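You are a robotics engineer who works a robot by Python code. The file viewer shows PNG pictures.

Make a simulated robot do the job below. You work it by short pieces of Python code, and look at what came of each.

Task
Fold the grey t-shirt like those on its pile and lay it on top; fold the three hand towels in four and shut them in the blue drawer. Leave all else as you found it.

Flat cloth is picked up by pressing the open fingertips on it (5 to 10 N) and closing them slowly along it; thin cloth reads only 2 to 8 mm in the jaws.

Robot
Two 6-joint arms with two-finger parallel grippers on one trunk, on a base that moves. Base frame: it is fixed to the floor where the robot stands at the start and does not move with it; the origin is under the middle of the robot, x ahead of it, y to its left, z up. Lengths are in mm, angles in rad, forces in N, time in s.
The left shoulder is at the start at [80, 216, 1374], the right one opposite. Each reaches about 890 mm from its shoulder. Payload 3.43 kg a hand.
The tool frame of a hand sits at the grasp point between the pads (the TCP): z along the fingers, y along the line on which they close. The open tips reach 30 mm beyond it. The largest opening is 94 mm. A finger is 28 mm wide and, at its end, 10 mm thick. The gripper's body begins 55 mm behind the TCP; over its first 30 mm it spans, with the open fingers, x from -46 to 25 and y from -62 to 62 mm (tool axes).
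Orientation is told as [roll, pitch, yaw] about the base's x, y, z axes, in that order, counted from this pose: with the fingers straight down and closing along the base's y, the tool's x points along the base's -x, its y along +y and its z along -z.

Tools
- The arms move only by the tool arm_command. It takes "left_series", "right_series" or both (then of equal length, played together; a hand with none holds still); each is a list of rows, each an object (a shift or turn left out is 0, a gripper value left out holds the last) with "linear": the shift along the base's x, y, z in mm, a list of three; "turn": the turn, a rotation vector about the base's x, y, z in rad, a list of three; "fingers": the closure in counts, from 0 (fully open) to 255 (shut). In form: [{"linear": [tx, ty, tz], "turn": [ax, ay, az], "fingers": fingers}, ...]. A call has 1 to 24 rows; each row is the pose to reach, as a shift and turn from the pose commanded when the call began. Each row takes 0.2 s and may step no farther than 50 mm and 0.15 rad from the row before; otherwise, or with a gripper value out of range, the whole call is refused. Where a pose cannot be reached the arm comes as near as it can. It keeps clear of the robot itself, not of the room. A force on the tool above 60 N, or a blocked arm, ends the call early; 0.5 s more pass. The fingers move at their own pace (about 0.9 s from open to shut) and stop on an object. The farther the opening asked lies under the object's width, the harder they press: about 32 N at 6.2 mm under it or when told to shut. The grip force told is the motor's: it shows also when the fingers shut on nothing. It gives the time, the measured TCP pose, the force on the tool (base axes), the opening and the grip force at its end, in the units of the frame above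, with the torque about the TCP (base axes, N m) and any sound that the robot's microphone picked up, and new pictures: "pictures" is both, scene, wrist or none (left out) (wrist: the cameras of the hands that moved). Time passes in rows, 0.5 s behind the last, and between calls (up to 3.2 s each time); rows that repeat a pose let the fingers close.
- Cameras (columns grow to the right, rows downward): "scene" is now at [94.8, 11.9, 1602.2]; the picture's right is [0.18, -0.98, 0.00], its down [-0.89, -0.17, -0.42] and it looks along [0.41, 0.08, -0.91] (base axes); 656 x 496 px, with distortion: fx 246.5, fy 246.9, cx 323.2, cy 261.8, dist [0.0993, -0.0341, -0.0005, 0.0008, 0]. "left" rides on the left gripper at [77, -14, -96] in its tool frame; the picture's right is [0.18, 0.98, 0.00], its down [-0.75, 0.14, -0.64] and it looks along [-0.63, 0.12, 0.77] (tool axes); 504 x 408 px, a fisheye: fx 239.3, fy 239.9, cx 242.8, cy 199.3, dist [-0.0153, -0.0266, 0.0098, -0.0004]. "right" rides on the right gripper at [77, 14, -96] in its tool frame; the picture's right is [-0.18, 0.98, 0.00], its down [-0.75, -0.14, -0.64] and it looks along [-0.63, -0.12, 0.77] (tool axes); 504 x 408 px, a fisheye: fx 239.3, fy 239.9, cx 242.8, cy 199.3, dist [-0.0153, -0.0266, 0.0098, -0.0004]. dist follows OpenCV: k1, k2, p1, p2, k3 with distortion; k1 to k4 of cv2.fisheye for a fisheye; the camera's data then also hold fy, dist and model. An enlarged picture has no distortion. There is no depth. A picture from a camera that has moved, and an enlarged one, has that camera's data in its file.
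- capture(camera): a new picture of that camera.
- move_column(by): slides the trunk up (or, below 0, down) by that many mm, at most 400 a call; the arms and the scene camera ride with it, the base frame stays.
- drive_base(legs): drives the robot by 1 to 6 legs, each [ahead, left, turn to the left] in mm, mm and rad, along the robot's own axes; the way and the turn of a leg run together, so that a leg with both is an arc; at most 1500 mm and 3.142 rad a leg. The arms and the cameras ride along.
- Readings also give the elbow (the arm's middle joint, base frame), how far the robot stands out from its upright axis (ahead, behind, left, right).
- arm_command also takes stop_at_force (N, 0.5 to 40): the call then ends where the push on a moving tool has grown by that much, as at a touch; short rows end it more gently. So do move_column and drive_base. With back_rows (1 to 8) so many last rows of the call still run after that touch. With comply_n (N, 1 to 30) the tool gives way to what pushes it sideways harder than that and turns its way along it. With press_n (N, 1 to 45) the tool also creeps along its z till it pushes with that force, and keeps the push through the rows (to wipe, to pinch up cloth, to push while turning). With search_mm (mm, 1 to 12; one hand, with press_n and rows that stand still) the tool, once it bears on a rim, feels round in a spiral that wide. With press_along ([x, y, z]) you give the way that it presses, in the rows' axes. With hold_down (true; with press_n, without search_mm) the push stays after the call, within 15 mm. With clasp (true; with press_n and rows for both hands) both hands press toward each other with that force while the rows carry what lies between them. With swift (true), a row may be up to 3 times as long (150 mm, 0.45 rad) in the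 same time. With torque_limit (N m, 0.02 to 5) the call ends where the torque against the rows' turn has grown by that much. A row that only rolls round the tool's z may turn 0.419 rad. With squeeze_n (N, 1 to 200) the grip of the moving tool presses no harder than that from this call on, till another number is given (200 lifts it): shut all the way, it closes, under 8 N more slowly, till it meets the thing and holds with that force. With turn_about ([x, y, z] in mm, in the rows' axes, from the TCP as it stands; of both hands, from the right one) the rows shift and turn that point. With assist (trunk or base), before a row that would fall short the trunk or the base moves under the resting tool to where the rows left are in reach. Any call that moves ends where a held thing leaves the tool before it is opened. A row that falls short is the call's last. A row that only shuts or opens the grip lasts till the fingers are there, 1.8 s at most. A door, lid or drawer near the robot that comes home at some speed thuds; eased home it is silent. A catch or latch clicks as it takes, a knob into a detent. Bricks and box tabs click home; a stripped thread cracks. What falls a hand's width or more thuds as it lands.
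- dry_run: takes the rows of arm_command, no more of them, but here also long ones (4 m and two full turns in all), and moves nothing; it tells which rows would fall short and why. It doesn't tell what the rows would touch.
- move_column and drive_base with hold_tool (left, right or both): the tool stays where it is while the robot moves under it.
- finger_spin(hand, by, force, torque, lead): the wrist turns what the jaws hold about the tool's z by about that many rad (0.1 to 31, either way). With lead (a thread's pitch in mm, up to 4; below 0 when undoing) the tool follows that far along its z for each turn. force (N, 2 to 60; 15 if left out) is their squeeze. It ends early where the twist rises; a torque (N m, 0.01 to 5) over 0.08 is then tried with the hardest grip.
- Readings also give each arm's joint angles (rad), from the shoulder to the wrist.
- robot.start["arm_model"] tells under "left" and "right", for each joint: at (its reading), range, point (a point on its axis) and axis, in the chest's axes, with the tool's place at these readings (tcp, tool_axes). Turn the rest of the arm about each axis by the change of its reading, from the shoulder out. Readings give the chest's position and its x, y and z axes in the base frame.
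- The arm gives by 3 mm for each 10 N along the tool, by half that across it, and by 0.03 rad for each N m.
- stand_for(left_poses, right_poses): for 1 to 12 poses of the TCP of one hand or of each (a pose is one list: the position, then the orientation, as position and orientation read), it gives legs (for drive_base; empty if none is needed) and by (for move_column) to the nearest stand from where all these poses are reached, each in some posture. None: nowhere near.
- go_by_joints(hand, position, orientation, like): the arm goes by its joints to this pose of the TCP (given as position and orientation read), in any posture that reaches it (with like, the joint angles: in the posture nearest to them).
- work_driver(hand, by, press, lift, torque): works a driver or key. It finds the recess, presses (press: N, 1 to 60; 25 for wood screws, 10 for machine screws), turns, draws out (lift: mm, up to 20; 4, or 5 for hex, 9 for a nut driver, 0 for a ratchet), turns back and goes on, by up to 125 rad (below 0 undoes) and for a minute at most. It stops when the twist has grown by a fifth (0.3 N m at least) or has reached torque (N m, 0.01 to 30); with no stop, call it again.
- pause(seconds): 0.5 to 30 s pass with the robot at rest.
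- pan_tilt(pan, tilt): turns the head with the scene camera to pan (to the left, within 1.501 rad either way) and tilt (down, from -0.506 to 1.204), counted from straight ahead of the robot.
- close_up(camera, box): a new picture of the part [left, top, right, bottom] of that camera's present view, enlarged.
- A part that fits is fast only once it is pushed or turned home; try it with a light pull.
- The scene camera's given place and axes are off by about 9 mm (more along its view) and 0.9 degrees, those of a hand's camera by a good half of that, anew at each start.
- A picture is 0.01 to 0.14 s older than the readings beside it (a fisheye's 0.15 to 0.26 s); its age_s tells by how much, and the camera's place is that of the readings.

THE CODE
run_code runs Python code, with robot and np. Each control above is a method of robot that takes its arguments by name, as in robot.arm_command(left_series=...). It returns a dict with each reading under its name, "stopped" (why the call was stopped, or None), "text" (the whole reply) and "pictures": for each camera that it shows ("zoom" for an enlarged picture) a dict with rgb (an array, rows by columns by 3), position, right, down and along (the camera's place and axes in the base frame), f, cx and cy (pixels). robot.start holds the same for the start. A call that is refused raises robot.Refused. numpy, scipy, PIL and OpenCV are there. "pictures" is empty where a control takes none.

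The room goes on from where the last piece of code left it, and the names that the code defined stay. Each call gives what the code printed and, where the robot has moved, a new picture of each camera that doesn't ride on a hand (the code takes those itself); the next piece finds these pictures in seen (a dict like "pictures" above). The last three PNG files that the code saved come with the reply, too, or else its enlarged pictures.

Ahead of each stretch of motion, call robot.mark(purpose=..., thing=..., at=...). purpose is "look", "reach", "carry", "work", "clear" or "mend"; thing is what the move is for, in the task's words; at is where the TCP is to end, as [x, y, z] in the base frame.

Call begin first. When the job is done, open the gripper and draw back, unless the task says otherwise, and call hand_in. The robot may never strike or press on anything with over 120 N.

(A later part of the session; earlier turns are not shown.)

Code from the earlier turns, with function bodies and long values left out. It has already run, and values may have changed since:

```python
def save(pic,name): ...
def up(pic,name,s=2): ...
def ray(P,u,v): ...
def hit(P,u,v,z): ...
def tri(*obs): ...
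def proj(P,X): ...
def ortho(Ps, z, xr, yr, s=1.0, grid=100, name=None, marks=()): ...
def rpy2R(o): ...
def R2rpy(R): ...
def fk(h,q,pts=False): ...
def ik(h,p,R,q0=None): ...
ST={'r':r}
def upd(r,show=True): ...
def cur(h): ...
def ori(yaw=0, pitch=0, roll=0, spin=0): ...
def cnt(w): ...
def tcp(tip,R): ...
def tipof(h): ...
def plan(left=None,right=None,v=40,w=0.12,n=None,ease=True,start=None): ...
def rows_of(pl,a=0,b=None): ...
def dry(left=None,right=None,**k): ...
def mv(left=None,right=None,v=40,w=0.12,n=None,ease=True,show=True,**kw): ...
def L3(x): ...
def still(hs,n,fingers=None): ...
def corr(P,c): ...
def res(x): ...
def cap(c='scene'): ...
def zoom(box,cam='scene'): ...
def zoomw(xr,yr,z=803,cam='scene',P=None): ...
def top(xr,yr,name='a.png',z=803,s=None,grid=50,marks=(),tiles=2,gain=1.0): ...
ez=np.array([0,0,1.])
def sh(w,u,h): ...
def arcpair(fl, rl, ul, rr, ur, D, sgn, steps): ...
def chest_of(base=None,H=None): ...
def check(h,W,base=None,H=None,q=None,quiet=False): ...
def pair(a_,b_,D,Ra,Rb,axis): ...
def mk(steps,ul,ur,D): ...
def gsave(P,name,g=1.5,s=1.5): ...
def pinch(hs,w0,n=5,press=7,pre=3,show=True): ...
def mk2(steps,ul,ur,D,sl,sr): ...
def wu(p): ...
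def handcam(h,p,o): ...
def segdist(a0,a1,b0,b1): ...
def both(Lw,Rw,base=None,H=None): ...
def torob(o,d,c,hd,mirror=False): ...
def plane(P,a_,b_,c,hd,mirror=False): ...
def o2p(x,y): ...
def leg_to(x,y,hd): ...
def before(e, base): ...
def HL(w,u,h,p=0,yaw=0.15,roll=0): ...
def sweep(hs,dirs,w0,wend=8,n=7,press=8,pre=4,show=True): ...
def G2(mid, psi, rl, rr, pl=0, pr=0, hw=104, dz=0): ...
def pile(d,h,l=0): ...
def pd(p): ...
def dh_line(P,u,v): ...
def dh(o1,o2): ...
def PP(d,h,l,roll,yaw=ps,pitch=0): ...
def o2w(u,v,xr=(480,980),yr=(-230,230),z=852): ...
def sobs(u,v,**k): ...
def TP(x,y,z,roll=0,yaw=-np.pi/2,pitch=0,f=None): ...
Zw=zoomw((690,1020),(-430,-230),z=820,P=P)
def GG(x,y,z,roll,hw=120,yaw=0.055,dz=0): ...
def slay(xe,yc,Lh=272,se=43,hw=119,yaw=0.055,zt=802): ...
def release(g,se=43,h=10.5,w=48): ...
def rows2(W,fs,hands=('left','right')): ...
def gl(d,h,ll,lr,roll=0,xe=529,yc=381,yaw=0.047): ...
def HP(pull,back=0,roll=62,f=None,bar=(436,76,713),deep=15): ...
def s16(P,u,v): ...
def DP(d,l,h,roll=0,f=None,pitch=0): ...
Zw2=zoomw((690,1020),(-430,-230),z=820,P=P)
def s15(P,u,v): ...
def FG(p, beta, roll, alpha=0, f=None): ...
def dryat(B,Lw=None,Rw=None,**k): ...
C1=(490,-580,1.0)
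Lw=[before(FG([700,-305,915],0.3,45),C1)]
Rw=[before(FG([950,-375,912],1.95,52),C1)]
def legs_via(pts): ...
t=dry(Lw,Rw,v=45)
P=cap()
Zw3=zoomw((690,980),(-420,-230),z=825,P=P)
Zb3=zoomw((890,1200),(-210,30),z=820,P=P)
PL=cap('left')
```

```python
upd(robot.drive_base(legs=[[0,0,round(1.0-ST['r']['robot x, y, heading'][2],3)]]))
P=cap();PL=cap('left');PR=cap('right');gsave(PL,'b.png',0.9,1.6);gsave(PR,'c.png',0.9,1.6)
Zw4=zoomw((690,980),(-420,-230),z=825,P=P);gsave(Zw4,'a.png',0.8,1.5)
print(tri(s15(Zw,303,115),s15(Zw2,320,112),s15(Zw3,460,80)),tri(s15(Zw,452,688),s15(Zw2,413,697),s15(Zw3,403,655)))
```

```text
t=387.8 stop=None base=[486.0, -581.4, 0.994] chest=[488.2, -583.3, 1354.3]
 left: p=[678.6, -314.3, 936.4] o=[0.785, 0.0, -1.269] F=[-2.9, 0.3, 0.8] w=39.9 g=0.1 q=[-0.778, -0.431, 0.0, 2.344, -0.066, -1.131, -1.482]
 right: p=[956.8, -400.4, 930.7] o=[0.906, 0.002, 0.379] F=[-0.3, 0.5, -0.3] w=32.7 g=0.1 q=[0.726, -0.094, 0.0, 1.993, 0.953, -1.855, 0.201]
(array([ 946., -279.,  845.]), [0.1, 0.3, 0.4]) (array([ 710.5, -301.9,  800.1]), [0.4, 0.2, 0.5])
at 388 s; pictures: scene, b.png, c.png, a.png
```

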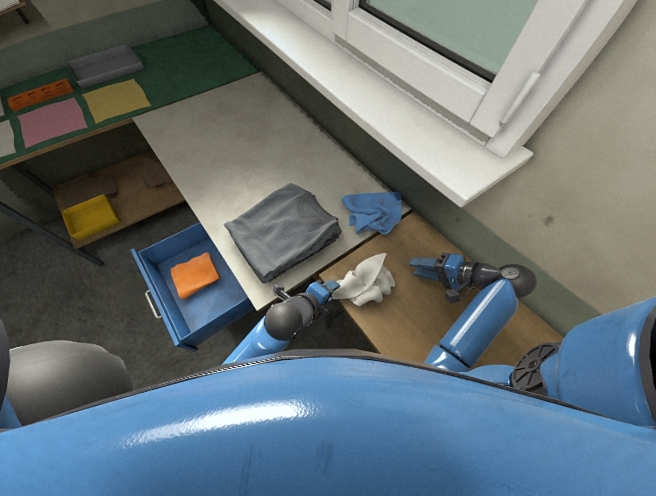

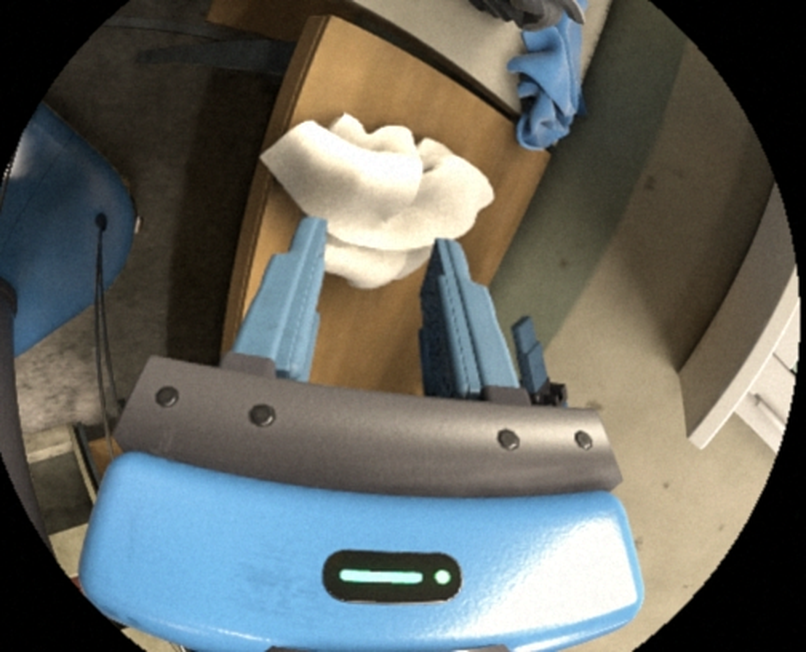

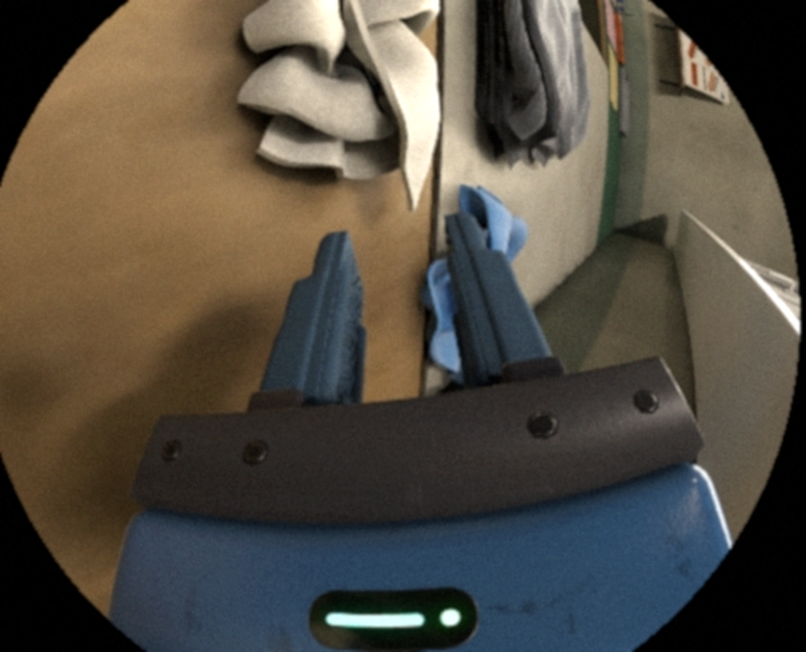

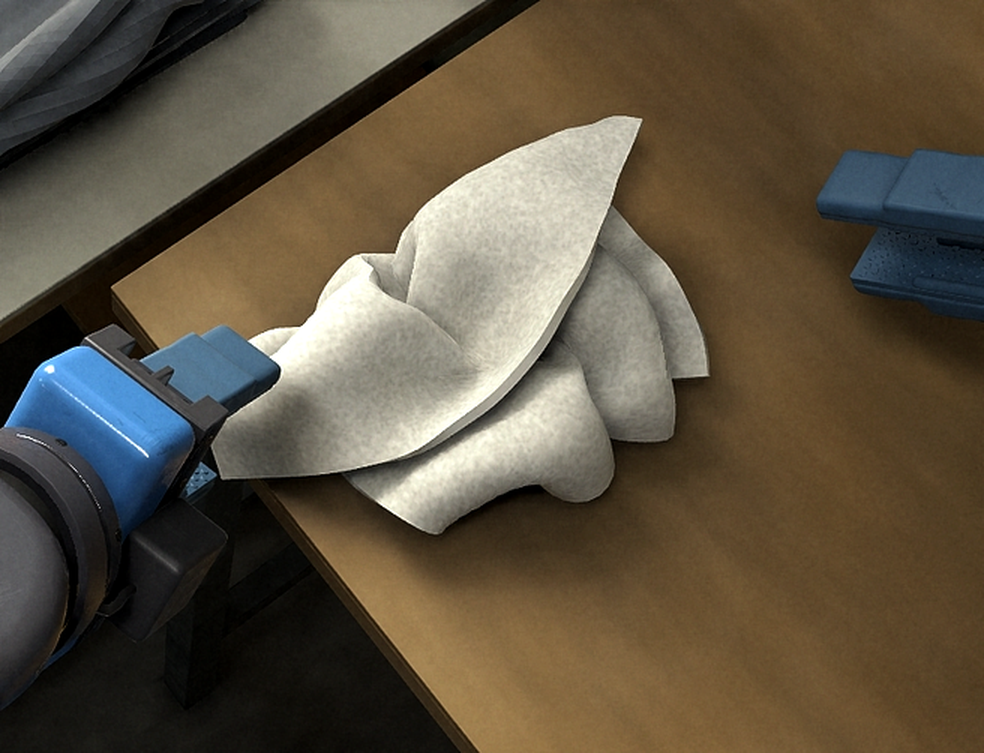

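```python
def UF(U,beta,roll,w,f=None):
    # pose whose upper finger's inner tip edge is at U, for opening w
    c=np.array([np.cos(beta)*np.cos(np.radians(roll)),np.sin(beta)*np.cos(np.radians(roll)),np.sin(np.radians(roll))])
    return FG(np.array(U,float)-w/2*c,beta,roll,0,f)
def backoff(e,d): return (e[0]-d*e[1][:,2],)+tuple(e[1:])
gR=FG([923,-271.5,843],2.06,65,f=28)
Lw=[UF([712,-306,865],0.2,49,50,f=50),UF([736,-303,826],0.1,52,50)];Rw=[backoff(gR,85),backoff(gR,42)]
t=dry(Lw+[UF([741,-303,804],0.1,52,50),UF([718,-305,803],0.1,52,4)],Rw+[gR],v=30)
if 'every row' in t:
    mv(Lw,Rw,v=30)
    ZL=zoom([160,60,340,240],'left');gsave(ZL,'b.png',0.9,1.6);ZR=zoom([160,60,340,240],'right');gsave(ZR,'c.png',0.9,1.6)
    print(proj(ZR,[[946,-279,845],[913,-297,851]])*1.6,proj(ZL,[[710.5,-302,800],[723,-302,800],[724,-330,800],[741,-303,804]])*1.6)
```

```text
8 rows: every row is in reach
t=389.5 stop=None base=[486.0, -581.4, 0.992] chest=[488.4, -583.7, 1354.3]
 left: p=[697.7, -307.2, 824.6] o=[0.906, 0.0, -1.475] F=[-2.0, 1.4, 2.6] w=49.8 g=0.1 q=[-0.604, -0.419, 0.0, 1.927, 0.38, -0.658, -2.061]
 right: p=[954.0, -329.6, 873.2] o=[1.134, 0.002, 0.485] F=[1.7, -1.8, 0.4] w=27.6 g=0.1 q=[0.588, 0.005, 0.0, 1.581, 1.134, -1.651, -0.017]
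 left joints allow a turn about the tool's z of: [0.873, -5.061]
 right joints allow a turn about the tool's z of: [2.967, -2.967]
[[381.541 503.527]
 [374.777 315.188]] [[275.53  469.669]
 [322.348 454.966]
 [294.41  584.419]
 [395.891 450.394]]
at 390 s; pictures: scene, b.png, c.png
```

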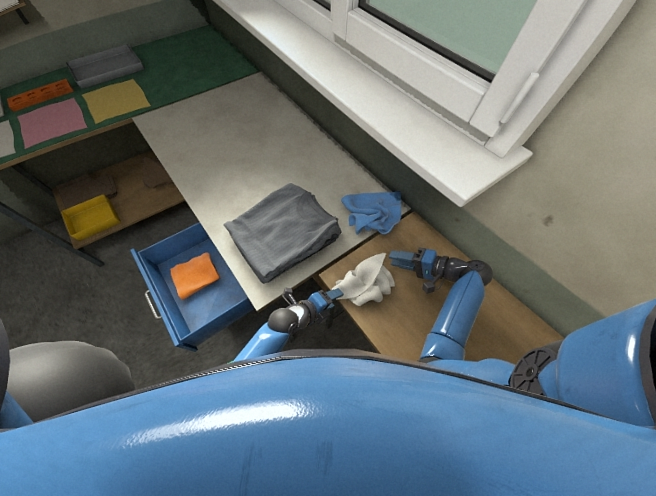

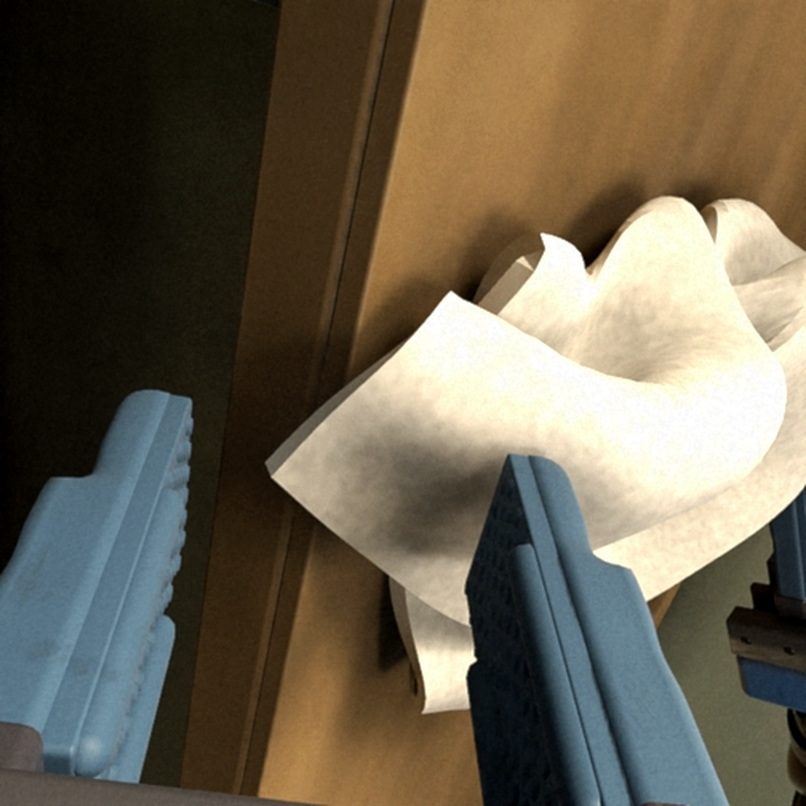

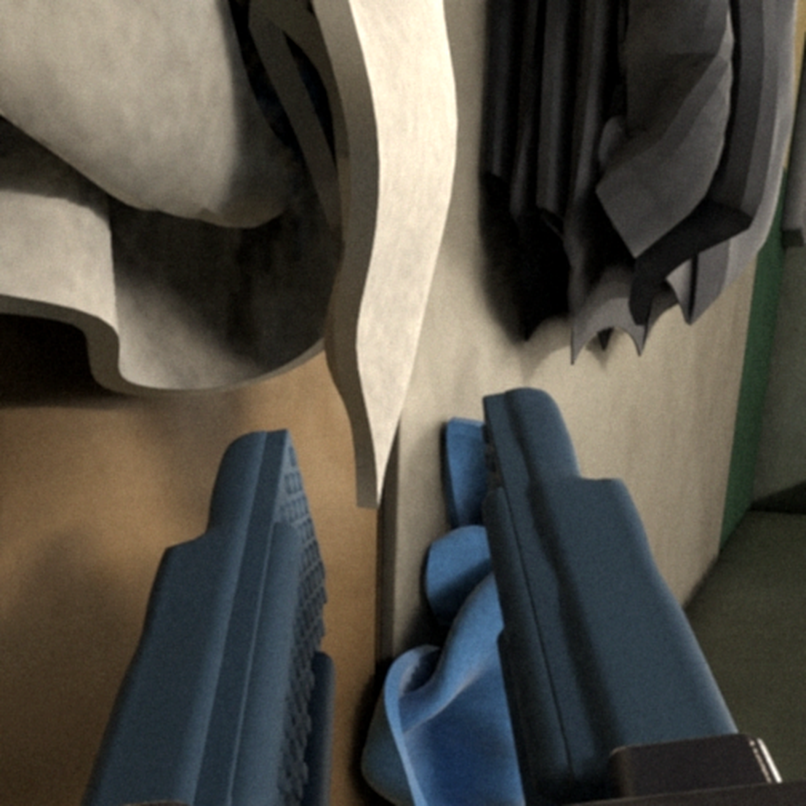

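```python
robot.mark(purpose='work',thing='white hand towel: take two corners',at=L3(gR[0]))
pl=plan([UF([742,-303,812],0.1,52,50),UF([742,-303,804],0.1,52,50)],[backoff(gR,15),gR],v=14);kw_=rows_of(pl)
for k in kw_: kw_[k]+= [dict(kw_[k][-1]) for _ in range(2)]
for x in kw_['right_series'][-2:]: x['fingers']=255
upd(robot.arm_command(**kw_))
ZL=zoom([160,60,340,240],'left');gsave(ZL,'b.png',0.9,1.6);ZR=zoom([160,60,340,240],'right');gsave(ZR,'c.png',0.9,1.6)
```

```text
t=391.9 stop=None base=[486.1, -581.4, 0.992] chest=[488.1, -583.8, 1354.3]
 left: p=[703.7, -306.8, 805.4] o=[0.915, 0.002, -1.464] F=[-1.9, 1.5, 5.9] w=50.1 g=1.3 q=[-0.62, -0.396, 0.0, 1.845, 0.386, -0.588, -2.063]
 right: p=[935.7, -295.4, 855.8] o=[1.133, 0.002, 0.496] F=[0.5, -1.7, -0.3] w=4.2 g=32.0 q=[0.48, 0.014, 0.0, 1.517, 1.134, -1.538, -0.028]
 left_mean force: [-1.99, 1.42, 5.95]
 right_mean force: [0.52, -1.71, -0.36]
 left joints allow a turn about the tool's z of: [0.873, -5.061]
 right joints allow a turn about the tool's z of: [2.967, -2.967]
at 392 s; pictures: scene, b.png, c.png
```

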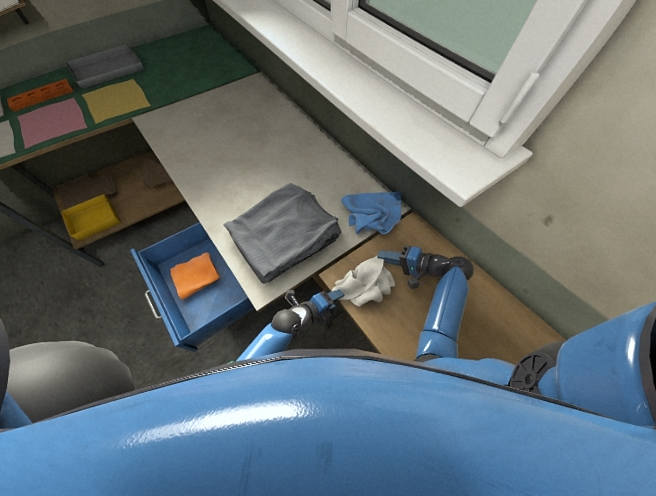

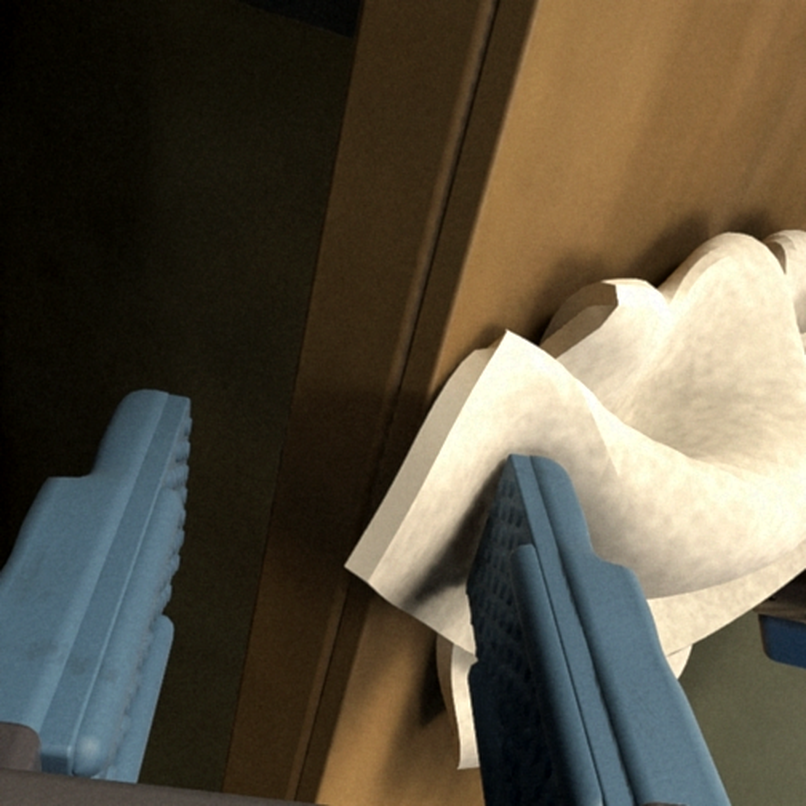

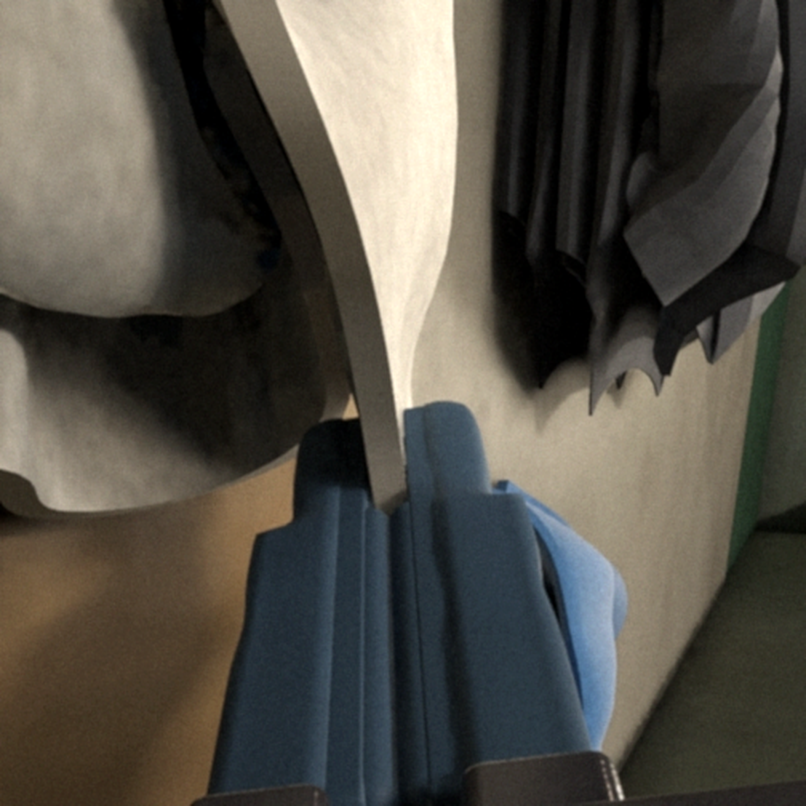

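```python
W=[UF([736,-303.5,804.3],0.1,52,50),UF([728,-304,804.3],0.1,52,50),UF([724,-304.5,804.5],0.1,52,46),UF([722,-305,805],0.1,52,32),UF([720,-305,806],0.1,52,18),UF([718,-305,807],0.1,52,6),UF([718,-305,807],0.1,52,4),UF([718,-305,807],0.1,52,4)]
upd(robot.arm_command(**rows2([[w] for w in W],[cnt(50),cnt(50),cnt(34),cnt(20),cnt(8),255,255,255],hands=('left',))))
ZL=zoom([160,60,340,240],'left');gsave(ZL,'b.png',0.9,1.6)
```

```text
t=393.6 stop=None base=[486.0, -581.4, 0.992] chest=[488.4, -583.5, 1354.3]
 left: p=[692.3, -307.9, 821.4] o=[0.906, -0.003, -1.473] F=[-1.9, 0.8, 1.3] w=2.7 g=31.6 q=[-0.595, -0.433, 0.0, 1.925, 0.398, -0.649, -2.08]
 right: p=[935.9, -295.2, 855.7] o=[1.133, 0.002, 0.496] F=[0.5, -1.7, -0.3] w=4.2 g=32.3 q=[0.48, 0.014, 0.0, 1.517, 1.134, -1.538, -0.028]
 left joints allow a turn about the tool's z of: [0.873, -5.061]
at 394 s; pictures: scene, b.png
```

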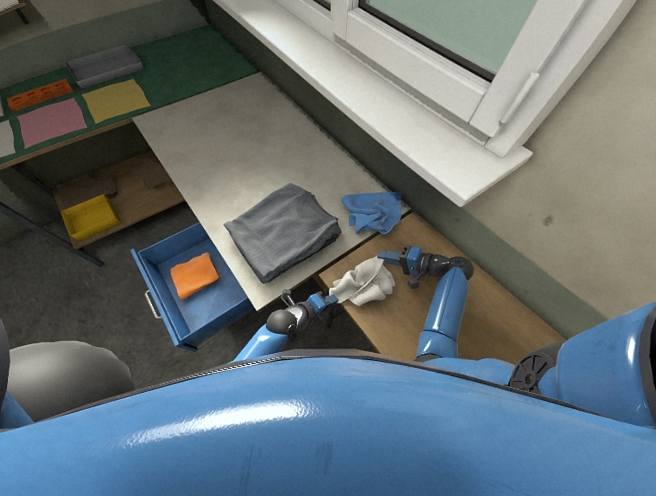

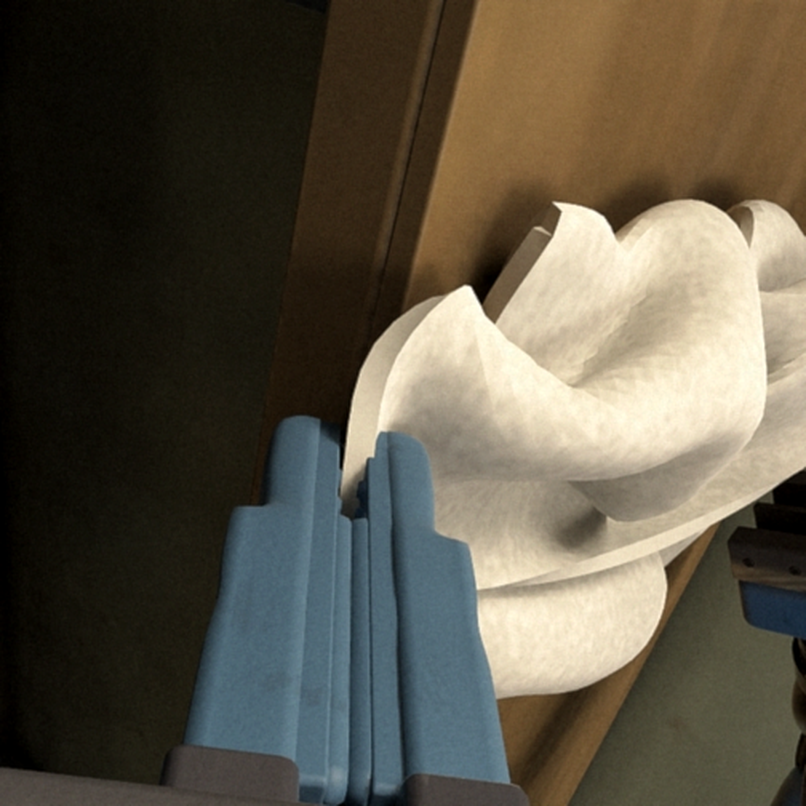

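```python
def HW(mid,psi,roll,hw=118,k=0.0,aL=45,aR=0,dz=0):
    # both hands on a held edge; psi: the way the fingers' side (towel body) points; k: 0 = in-plane turn, 1 = turn about the upright
    n=np.array([-np.sin(psi),np.cos(psi),0]);mid=np.array(mid,float)
    return (FG(mid+hw*n+dz*ez,psi-np.radians(aL)*k,roll,aL*(1-k)),FG(mid-hw*n-dz*ez,psi-np.radians(aR)*k,roll,aR*(1-k)))
def slay2(M,psi,Lh,se,hw,zt=800,**a):
    e=np.array([np.cos(psi),np.sin(psi),0]);M=np.array([M[0],M[1],zt])
    g=lambda d,h,roll,k=0: HW(M+d*e+h*ez,psi,roll,hw,k,**a)
    half=(Lh+se-10)/2
    A=[g(-35,Lh+22,40),g(-12,Lh-4,40),g(35,Lh-26,40),g(100,Lh-90,40),g(half+8,Lh-half+3,40)]
    B=[g(half-10,Lh-half-14,40,.2),g(se+62,85,42,.5),g(se+14,38,45,.9),g(se,17,46,1)]
    return A,B,g
W0=[HW([820,-295,900],1.7,52,110,0.8,dz=-10),HW([815,-310,1000],1.62,45,116,0.4)]
both([w[0] for w in W0],[w[1] for w in W0]);dry([w[0] for w in W0],[w[1] for w in W0])
for th,psi,M in [(-0.55,0.0,(850,-850)),(-0.35,0.055,(900,-780)),(-0.3,-0.1,(900,-780))]:
    A,B,g=slay2(M,psi,297,19,120);print(th,psi,M);Wp=[A[0],A[2],A[4],B[1],B[3]]
    both([w[0] for w in Wp],[w[1] for w in Wp],base=(488,-583,th),H=1504)
```

```text
err 0.0 0.0 [-1.21 -0.3   2.1  -0.81 -1.35 -0.36] [ 0.38 -0.15  2.04  0.78 -1.41  0.55] gap 221 elb z 997 991
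err 0.0 0.0 [-1.15 -0.31  2.48 -0.62 -1.5  -0.49] [ 0.36 -0.07  2.34  0.64 -1.73  0.86] gap 257 elb z 998 990
12 rows: left hand would fall short: row 7, 8, 9, 10, 11, 12 (row 7: the arm would meet the robot's body; short by 20.0 mm and 0.14 rad; no clear posture reaches the last pose from here; it does with the base -71.0 mm ahead and 71.0 to the left; it does with the tool turned by [-0.209, 0.14, -0.087] rad about the base axes; with assist the robot looks for a place from which the rows are in reach)
-0.55 0.0 (850, -850)
err 0.0 0.0 [-0.71 -0.64  2.5  -0.28 -0.9  -0.55] [ 0.08 -0.11  2.32  0.39 -1.61  1.08] gap 305 elb z 1191 1140
err 0.0 0.0 [-0.29 -0.54  2.3   0.19 -0.78 -1.09] [-0.04 -0.01  2.05  0.32 -1.41  1.12] gap 305 elb z 1174 1141
err 0.0 0.0 [ 0.07 -0.23  1.7   0.73 -0.67 -1.78] [-0.18  0.26  1.31  0.29 -0.93  1.1 ] gap 305 elb z 1143 1164
err 0.0 0.0 [-0.2  -0.33  1.69  0.27 -0.57 -1.54] [-0.1   0.06  1.35  0.43 -0.78  0.91] gap 294 elb z 1149 1145
err 0.0 0.0 [-0.58 -0.33  1.46 -0.62 -0.43 -0.75] [ 0.01 -0.03  1.19  0.77 -0.58  0.48] gap 286 elb z 1150 1141
-0.35 0.055 (900, -780)
err 0.0 0.0 [-0.38 -0.59  2.48  0.23 -0.91 -1.13] [ 0.05 -0.17  2.38  0.28 -1.56  1.21] gap 305 elb z 1183 1141
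err 0.0 0.0 [-0.13 -0.44  2.24  0.5  -0.92 -1.45] [-0.05 -0.06  2.1   0.23 -1.38  1.25] gap 305 elb z 1160 1140
err 0.0 0.0 [ 0.08 -0.1   1.58  0.83 -0.79 -1.93] [-0.15  0.23  1.36  0.21 -0.91  1.25] gap 305 elb z 1140 1160
err 0.0 0.0 [-0.11 -0.23  1.61  0.5  -0.68 -1.88] [-0.09  0.02  1.4   0.31 -0.74  1.1 ] gap 294 elb z 1143 1143
err 0.0 0.0 [-0.4  -0.29  1.43 -0.04 -0.34 -1.52] [-0.01 -0.08  1.25  0.64 -0.49  0.71] gap 286 elb z 1147 1140
-0.3 -0.1 (900, -780)
err 0.0 0.0 [-0.17 -0.47  2.41  0.58 -1.12 -1.53] [ 0.02 -0.29  2.47  0.14 -1.5   1.39] gap 305 elb z 1164 1146
err 0.0 0.0 [-0.06 -0.3   2.14  0.68 -1.1  -1.68] [-0.03 -0.15  2.19  0.11 -1.35  1.42] gap 305 elb z 1147 1140
err 0.0 0.0 [ 0.02  0.05  1.41  0.91 -0.9  -2.08] [-0.08  0.14  1.47  0.09 -0.92  1.42] gap 305 elb z 1144 1151
err 0.0 0.0 [-0.11 -0.11  1.5   0.65 -0.8  -2.13] [-0.05 -0.07  1.5   0.15 -0.71  1.34] gap 294 elb z 1140 1140
err 0.0 0.0 [-0.29 -0.21  1.37  0.53 -0.43 -2.27] [-0.01 -0.18  1.34  0.37 -0.39  1.09] gap 286 elb z 1142 1141
at 394 s; pictures: scene
```

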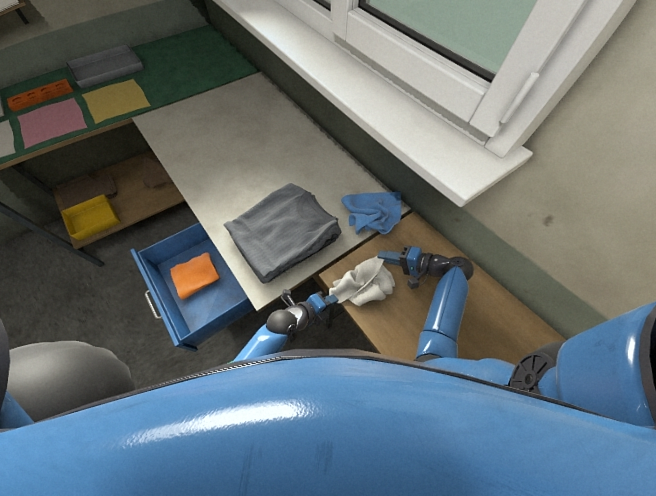

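```python
P=cap();Zs=zoom([430,170,500,220]);gsave(Zs,'a.png',1.0,1.0)
for z in (1150,1175): 
    p=hit(P,462,206 if z==1150 else 199,z);print(p.round(),np.linalg.norm(p[:2]-[488,-583]).round())
W0=[HW([815,-292,865],1.68,55,108,0.9,dz=-14),HW([803,-300,915],1.55,48,112,0.6)]
t=dry([w[0] for w in W0],[w[1] for w in W0],v=25)
e=W0[-1][1];tip=e[0]+30*e[1][:,2]
for q in [(-46,62,-85),(-46,-62,-85),(-46,62,-115),(-46,-62,-115),(0,0,0)]:
    p=tip+e[1]@np.array(q);print(p.round(),np.linalg.norm(p[:2]-[488,-583]).round())
```

```text
[ 991. -372. 1150.] 546.0
[ 979. -367. 1175.] 537.0
12 rows: left hand would fall short: row 6, 7, 8, 9, 10 (row 6: the arm would meet the robot's body; short by 3.0 mm and 0.035 rad; another posture of the arm reaches the last pose; with assist the robot looks for a place from which the rows are in reach)
[ 961. -325. 1018.] 538.0
[ 959. -408.  926.] 502.0
[ 960. -347. 1038.] 528.0
[ 958. -430.  946.] 495.0
[ 915. -302.  915.] 511.0
at 394 s; pictures: scene, a.png
```

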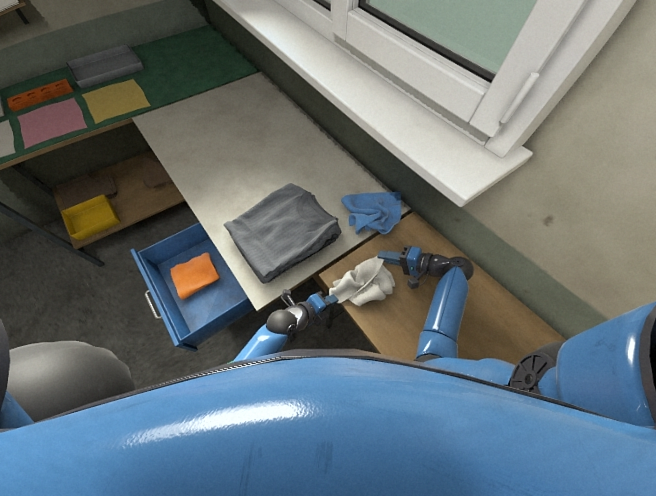

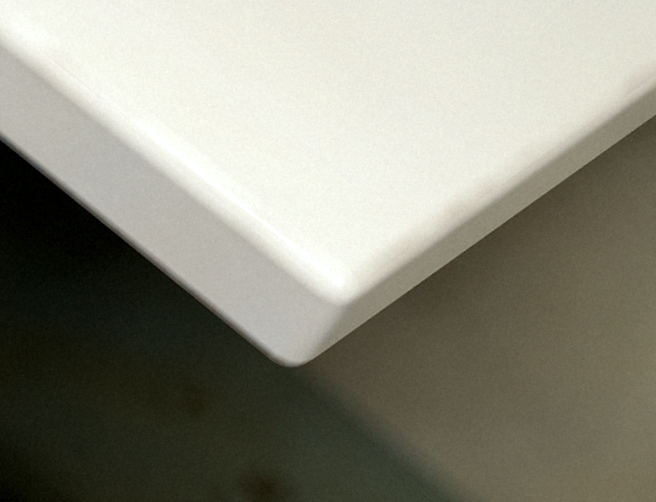

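```python
robot.mark(purpose='carry',thing='white hand towel to the free bench',at=[900,-760,1120])
Lw=[FG([716,-296,830],0.15,51),FG([714,-280,890],0.35,48)];Rw=[FG([925,-274,858],2.0,62),FG([930,-282,893],1.85,55)]
t=dry(Lw,Rw,v=25)
if 'every row' in t:
    mv(Lw,Rw,v=25)
    upd(robot.drive_base(legs=[[0,0,round(-0.3-ST['r']['robot x, y, heading'][2],3)]]))
    upd(robot.move_column(by=148))
    print(tipof('left'),tipof('right'))
    PL=cap('left');PR=cap('right');gsave(PL,'b.png',0.9,1.4);gsave(PR,'c.png',0.9,1.4)
```

```text
6 rows: every row is in reach
t=396.0 stop=None base=[486.0, -581.4, 0.992] chest=[488.4, -583.5, 1354.3]
 left: p=[693.2, -288.2, 910.5] o=[0.833, 0.0, -1.222] F=[-2.1, 1.3, 1.4] w=2.7 g=32.1 q=[-0.707, -0.407, 0.0, 2.224, -0.056, -0.986, -1.497]
 right: p=[936.3, -306.2, 910.3] o=[0.962, -0.002, 0.276] F=[0.7, 0.7, -1.2] w=4.2 g=32.2 q=[0.44, -0.105, 0.0, 1.909, 0.913, -1.484, 0.349]
 left joints allow a turn about the tool's z of: [1.396, -4.363]
 right joints allow a turn about the tool's z of: [2.618, -3.316]
t=399.4 stop=None base=[487.7, -586.9, -0.285] chest=[488.4, -583.9, 1354.3]
 left: p=[830.1, -695.7, 910.3] o=[0.831, -0.002, -2.501] F=[0.6, 2.6, 1.5] w=2.7 g=31.4 q=[-0.707, -0.405, 0.0, 2.224, -0.056, -0.988, -1.494]
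 right: p=[882.1, -933.8, 910.2] o=[0.962, -0.002, -1.005] F=[1.4, -0.7, -1.2] w=3.9 g=32.1 q=[0.44, -0.105, 0.0, 1.909, 0.913, -1.484, 0.349]
t=401.9 stop=None base=[487.7, -586.9, -0.283] chest=[488.5, -583.6, 1502.4]
 left: p=[830.4, -695.1, 1057.4] o=[0.833, -0.002, -2.499] F=[2.4, 3.7, 1.3] w=2.7 g=32.1 q=[-0.705, -0.407, 0.0, 2.22, -0.054, -0.984, -1.496]
 right: p=[882.6, -933.1, 1057.3] o=[0.96, -0.002, -1.004] F=[0.8, -0.1, -0.8] w=3.9 g=31.8 q=[0.44, -0.105, 0.0, 1.908, 0.911, -1.482, 0.347]
[ 843.671 -712.895 1037.22 ] [ 903.351 -919.934 1040.094]
at 402 s; pictures: scene, b.png, c.png
```

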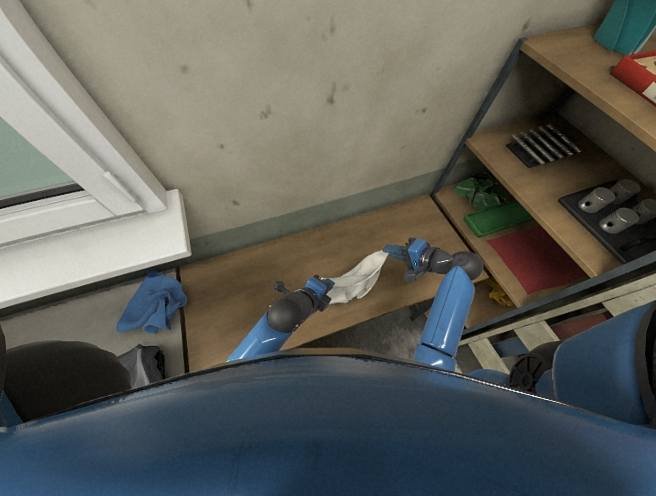

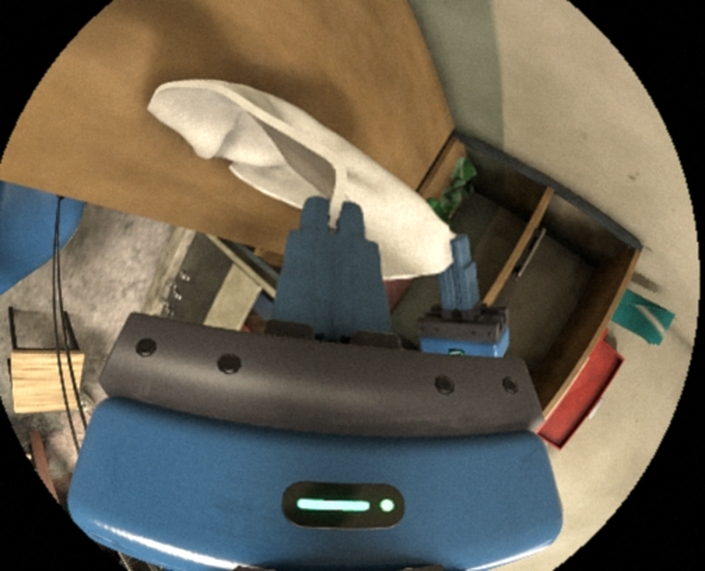

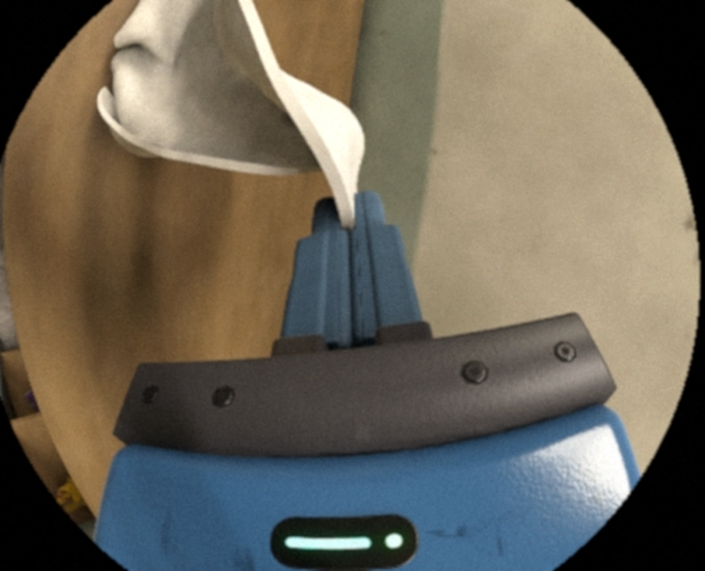

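```python
W=[HW([915,-790,1095],0.17,43,112,0.3),HW([930,-770,1145],0.055,40,118,0)]
t=dry([w[0] for w in W],[w[1] for w in W],v=30)
if 'every row' in t:
    mv([w[0] for w in W],[w[1] for w in W],v=30)
    P=cap();uv=proj(P,[[930,-600,1150],[930,-940,1150],[930,-600,820],[930,-940,820]]);print(uv)
    Z=zoom([uv[:,0].min()-10,uv[:,1].min()-10,uv[:,0].max()+10,uv[:,1].max()+10]);gsave(Z,'a.png',0.9,1.5)
    PL=cap('left');PR=cap('right');gsave(PL,'b.png',0.9,1.6);gsave(PR,'c.png',0.9,1.6)
```

```text
9 rows: every row is in reach
t=404.5 stop=None base=[487.7, -586.9, -0.283] chest=[488.8, -583.7, 1502.4]
 left: p=[908.8, -631.6, 1162.0] o=[0.869, -0.571, -2.093] F=[1.7, 2.3, 1.4] w=2.7 g=31.7 q=[-0.182, -0.353, 0.0, 2.438, 0.435, -1.18, -1.323]
 right: p=[916.7, -889.0, 1169.3] o=[0.7, 0.0, -1.517] F=[1.0, -0.7, -0.8] w=3.9 g=32.3 q=[0.0, -0.01, 0.0, 2.321, 0.216, -1.639, 1.321]
 left joints allow a turn about the tool's z of: [1.571, -4.189]
 right joints allow a turn about the tool's z of: [1.571, -4.189]
[[282.135 250.244]
 [397.245 220.707]
 [294.438 292.137]
 [375.245 269.585]]
at 407 s; pictures: scene, a.png, b.png, c.png
```

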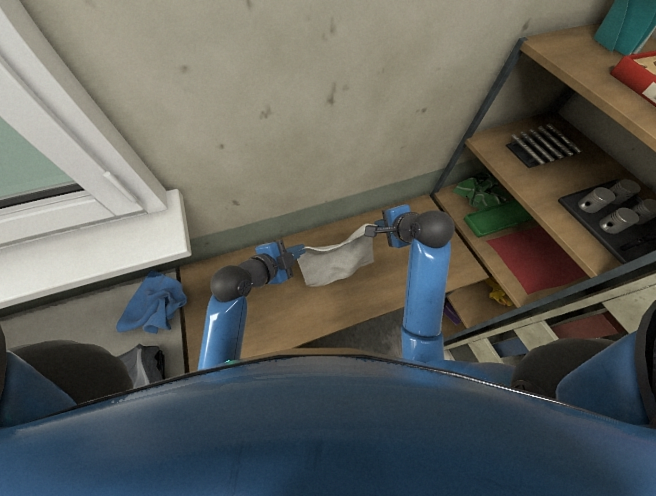

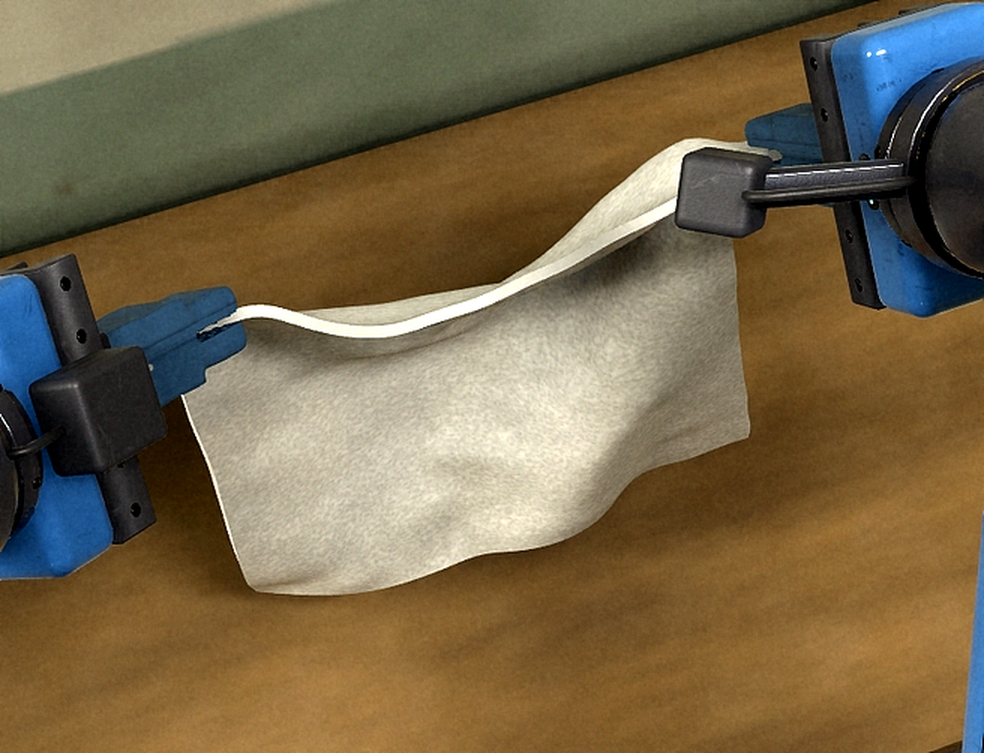

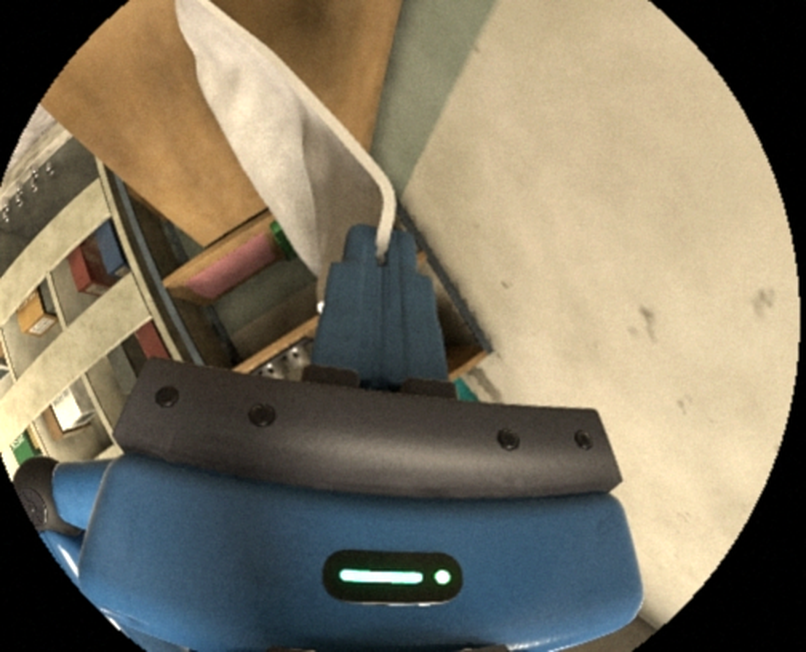

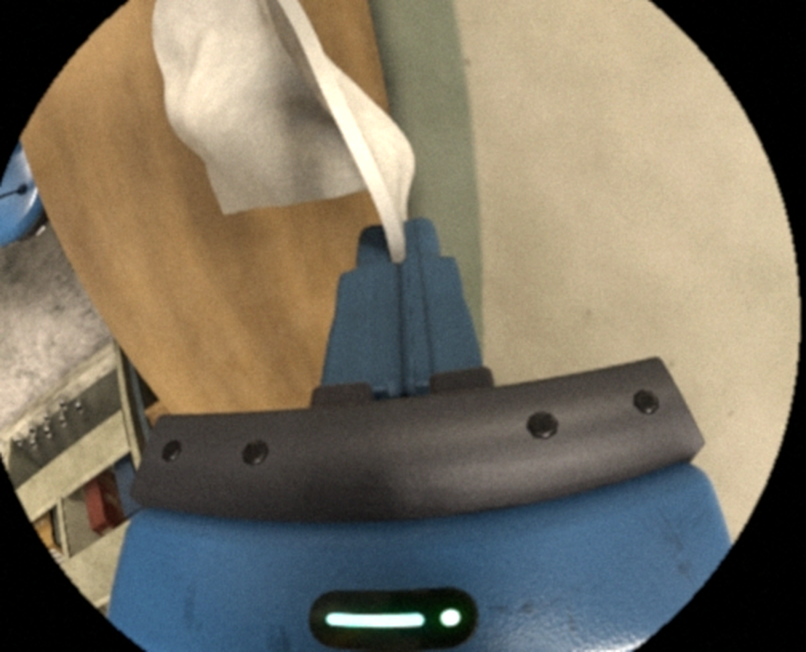

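```python
print(tipof('left'),tipof('right'))
print('RB',tri(s15(Z,749,435),s16(PR,225,214)))
ZL=zoom([70,0,200,100],'left');gsave(ZL,'b.png',0.9,1.4)
ZR=zoom([200,90,300,190],'right');gsave(ZR,'c.png',0.9,1.4)
E=[(200,335),(240,315),(270,313),(320,327),(380,331),(450,313),(520,285),(600,245),(675,205)]
for z in (1150,1140):
    pts=np.array([hit(*s15(Z,*q),z) for q in E]);print(z,pts[[0,-1]].round(),np.linalg.norm(np.diff(pts,axis=0),axis=1).sum())
for z in (860,870,880): print(hit(*s15(Z,255,590),z).round(),hit(*s15(Z,749,435),z).round())
```

```text
[ 923.436 -652.1   1145.705] [ 935.999 -887.961 1146.355]
RB (array([ 937.4, -931.5,  857.4]), [0.6, 0.6])
1150 [[ 915. -645. 1150.]
 [ 918. -835. 1150.]] 198.23066041248407
1140 [[ 921. -645. 1140.]
 [ 924. -839. 1140.]] 201.61119742577242
[ 926. -652.  860.] [ 936. -931.  860.]
[ 922. -652.  870.] [ 932. -928.  870.]
[ 918. -651.  880.] [ 928. -924.  880.]
at 407 s; pictures: b.png, c.png
```

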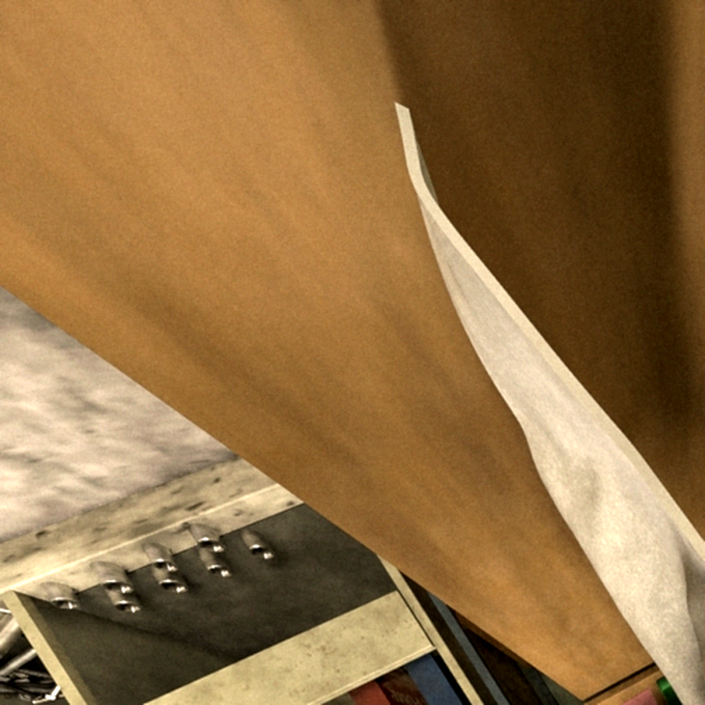

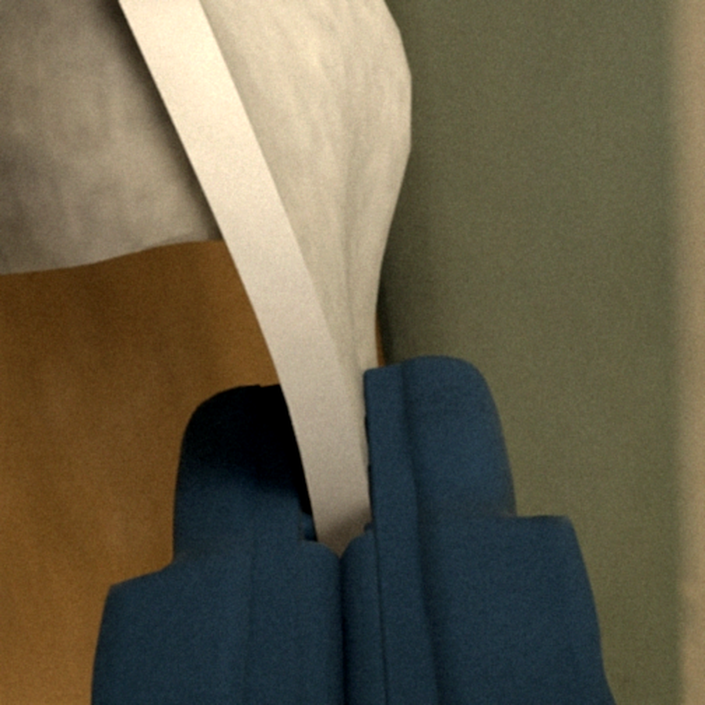

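```python
print([hit(ZL,399/1.4,104/1.4,z).round() for z in (850,860,870)])
A,B,g=slay2((935,-770),0.055,289,18,123.5)
A=[g(-22,320,40),g(-5,284,40),g(42,262,40),g(105,200,40),g(158,146,40)]
robot.mark(purpose='work',thing='white hand towel: first fold',at=L3(B[-1][1][0]))
t=dry([w[0] for w in A+B],[w[1] for w in A+B],v=26)
if 'every row' in t:
    mv([w[0] for w in A],[w[1] for w in A],v=26)
    Ps=top((860,1220),(-980,-560),'a.png',z=804,gain=0.9,tiles=1)
    PL=cap('left');PR=cap('right');gsave(PL,'b.png',0.9,1.6);gsave(PR,'c.png',0.9,1.6)
```

```text
[array([ 930., -652.,  850.]), array([ 929., -648.,  860.]), array([ 927., -643.,  870.])]
21 rows: every row is in reach
t=410.0 stop=None base=[487.7, -586.9, -0.283] chest=[488.3, -583.6, 1502.4]
 left: p=[1070.5, -617.9, 962.3] o=[0.871, -0.571, -2.08] F=[1.1, 1.4, 2.1] w=2.7 g=31.9 q=[0.059, 0.005, 0.0, 1.471, 0.852, -0.815, -1.972]
 right: p=[1080.2, -885.5, 968.9] o=[0.7, 0.0, -1.517] F=[0.0, 0.9, -0.5] w=3.9 g=32.5 q=[-0.11, 0.274, 0.0, 1.293, 0.192, -0.89, 1.271]
 left joints allow a turn about the tool's z of: [1.047, -4.887]
 right joints allow a turn about the tool's z of: [1.745, -4.189]
at 410 s; pictures: scene, a.png, b.png, c.png
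```

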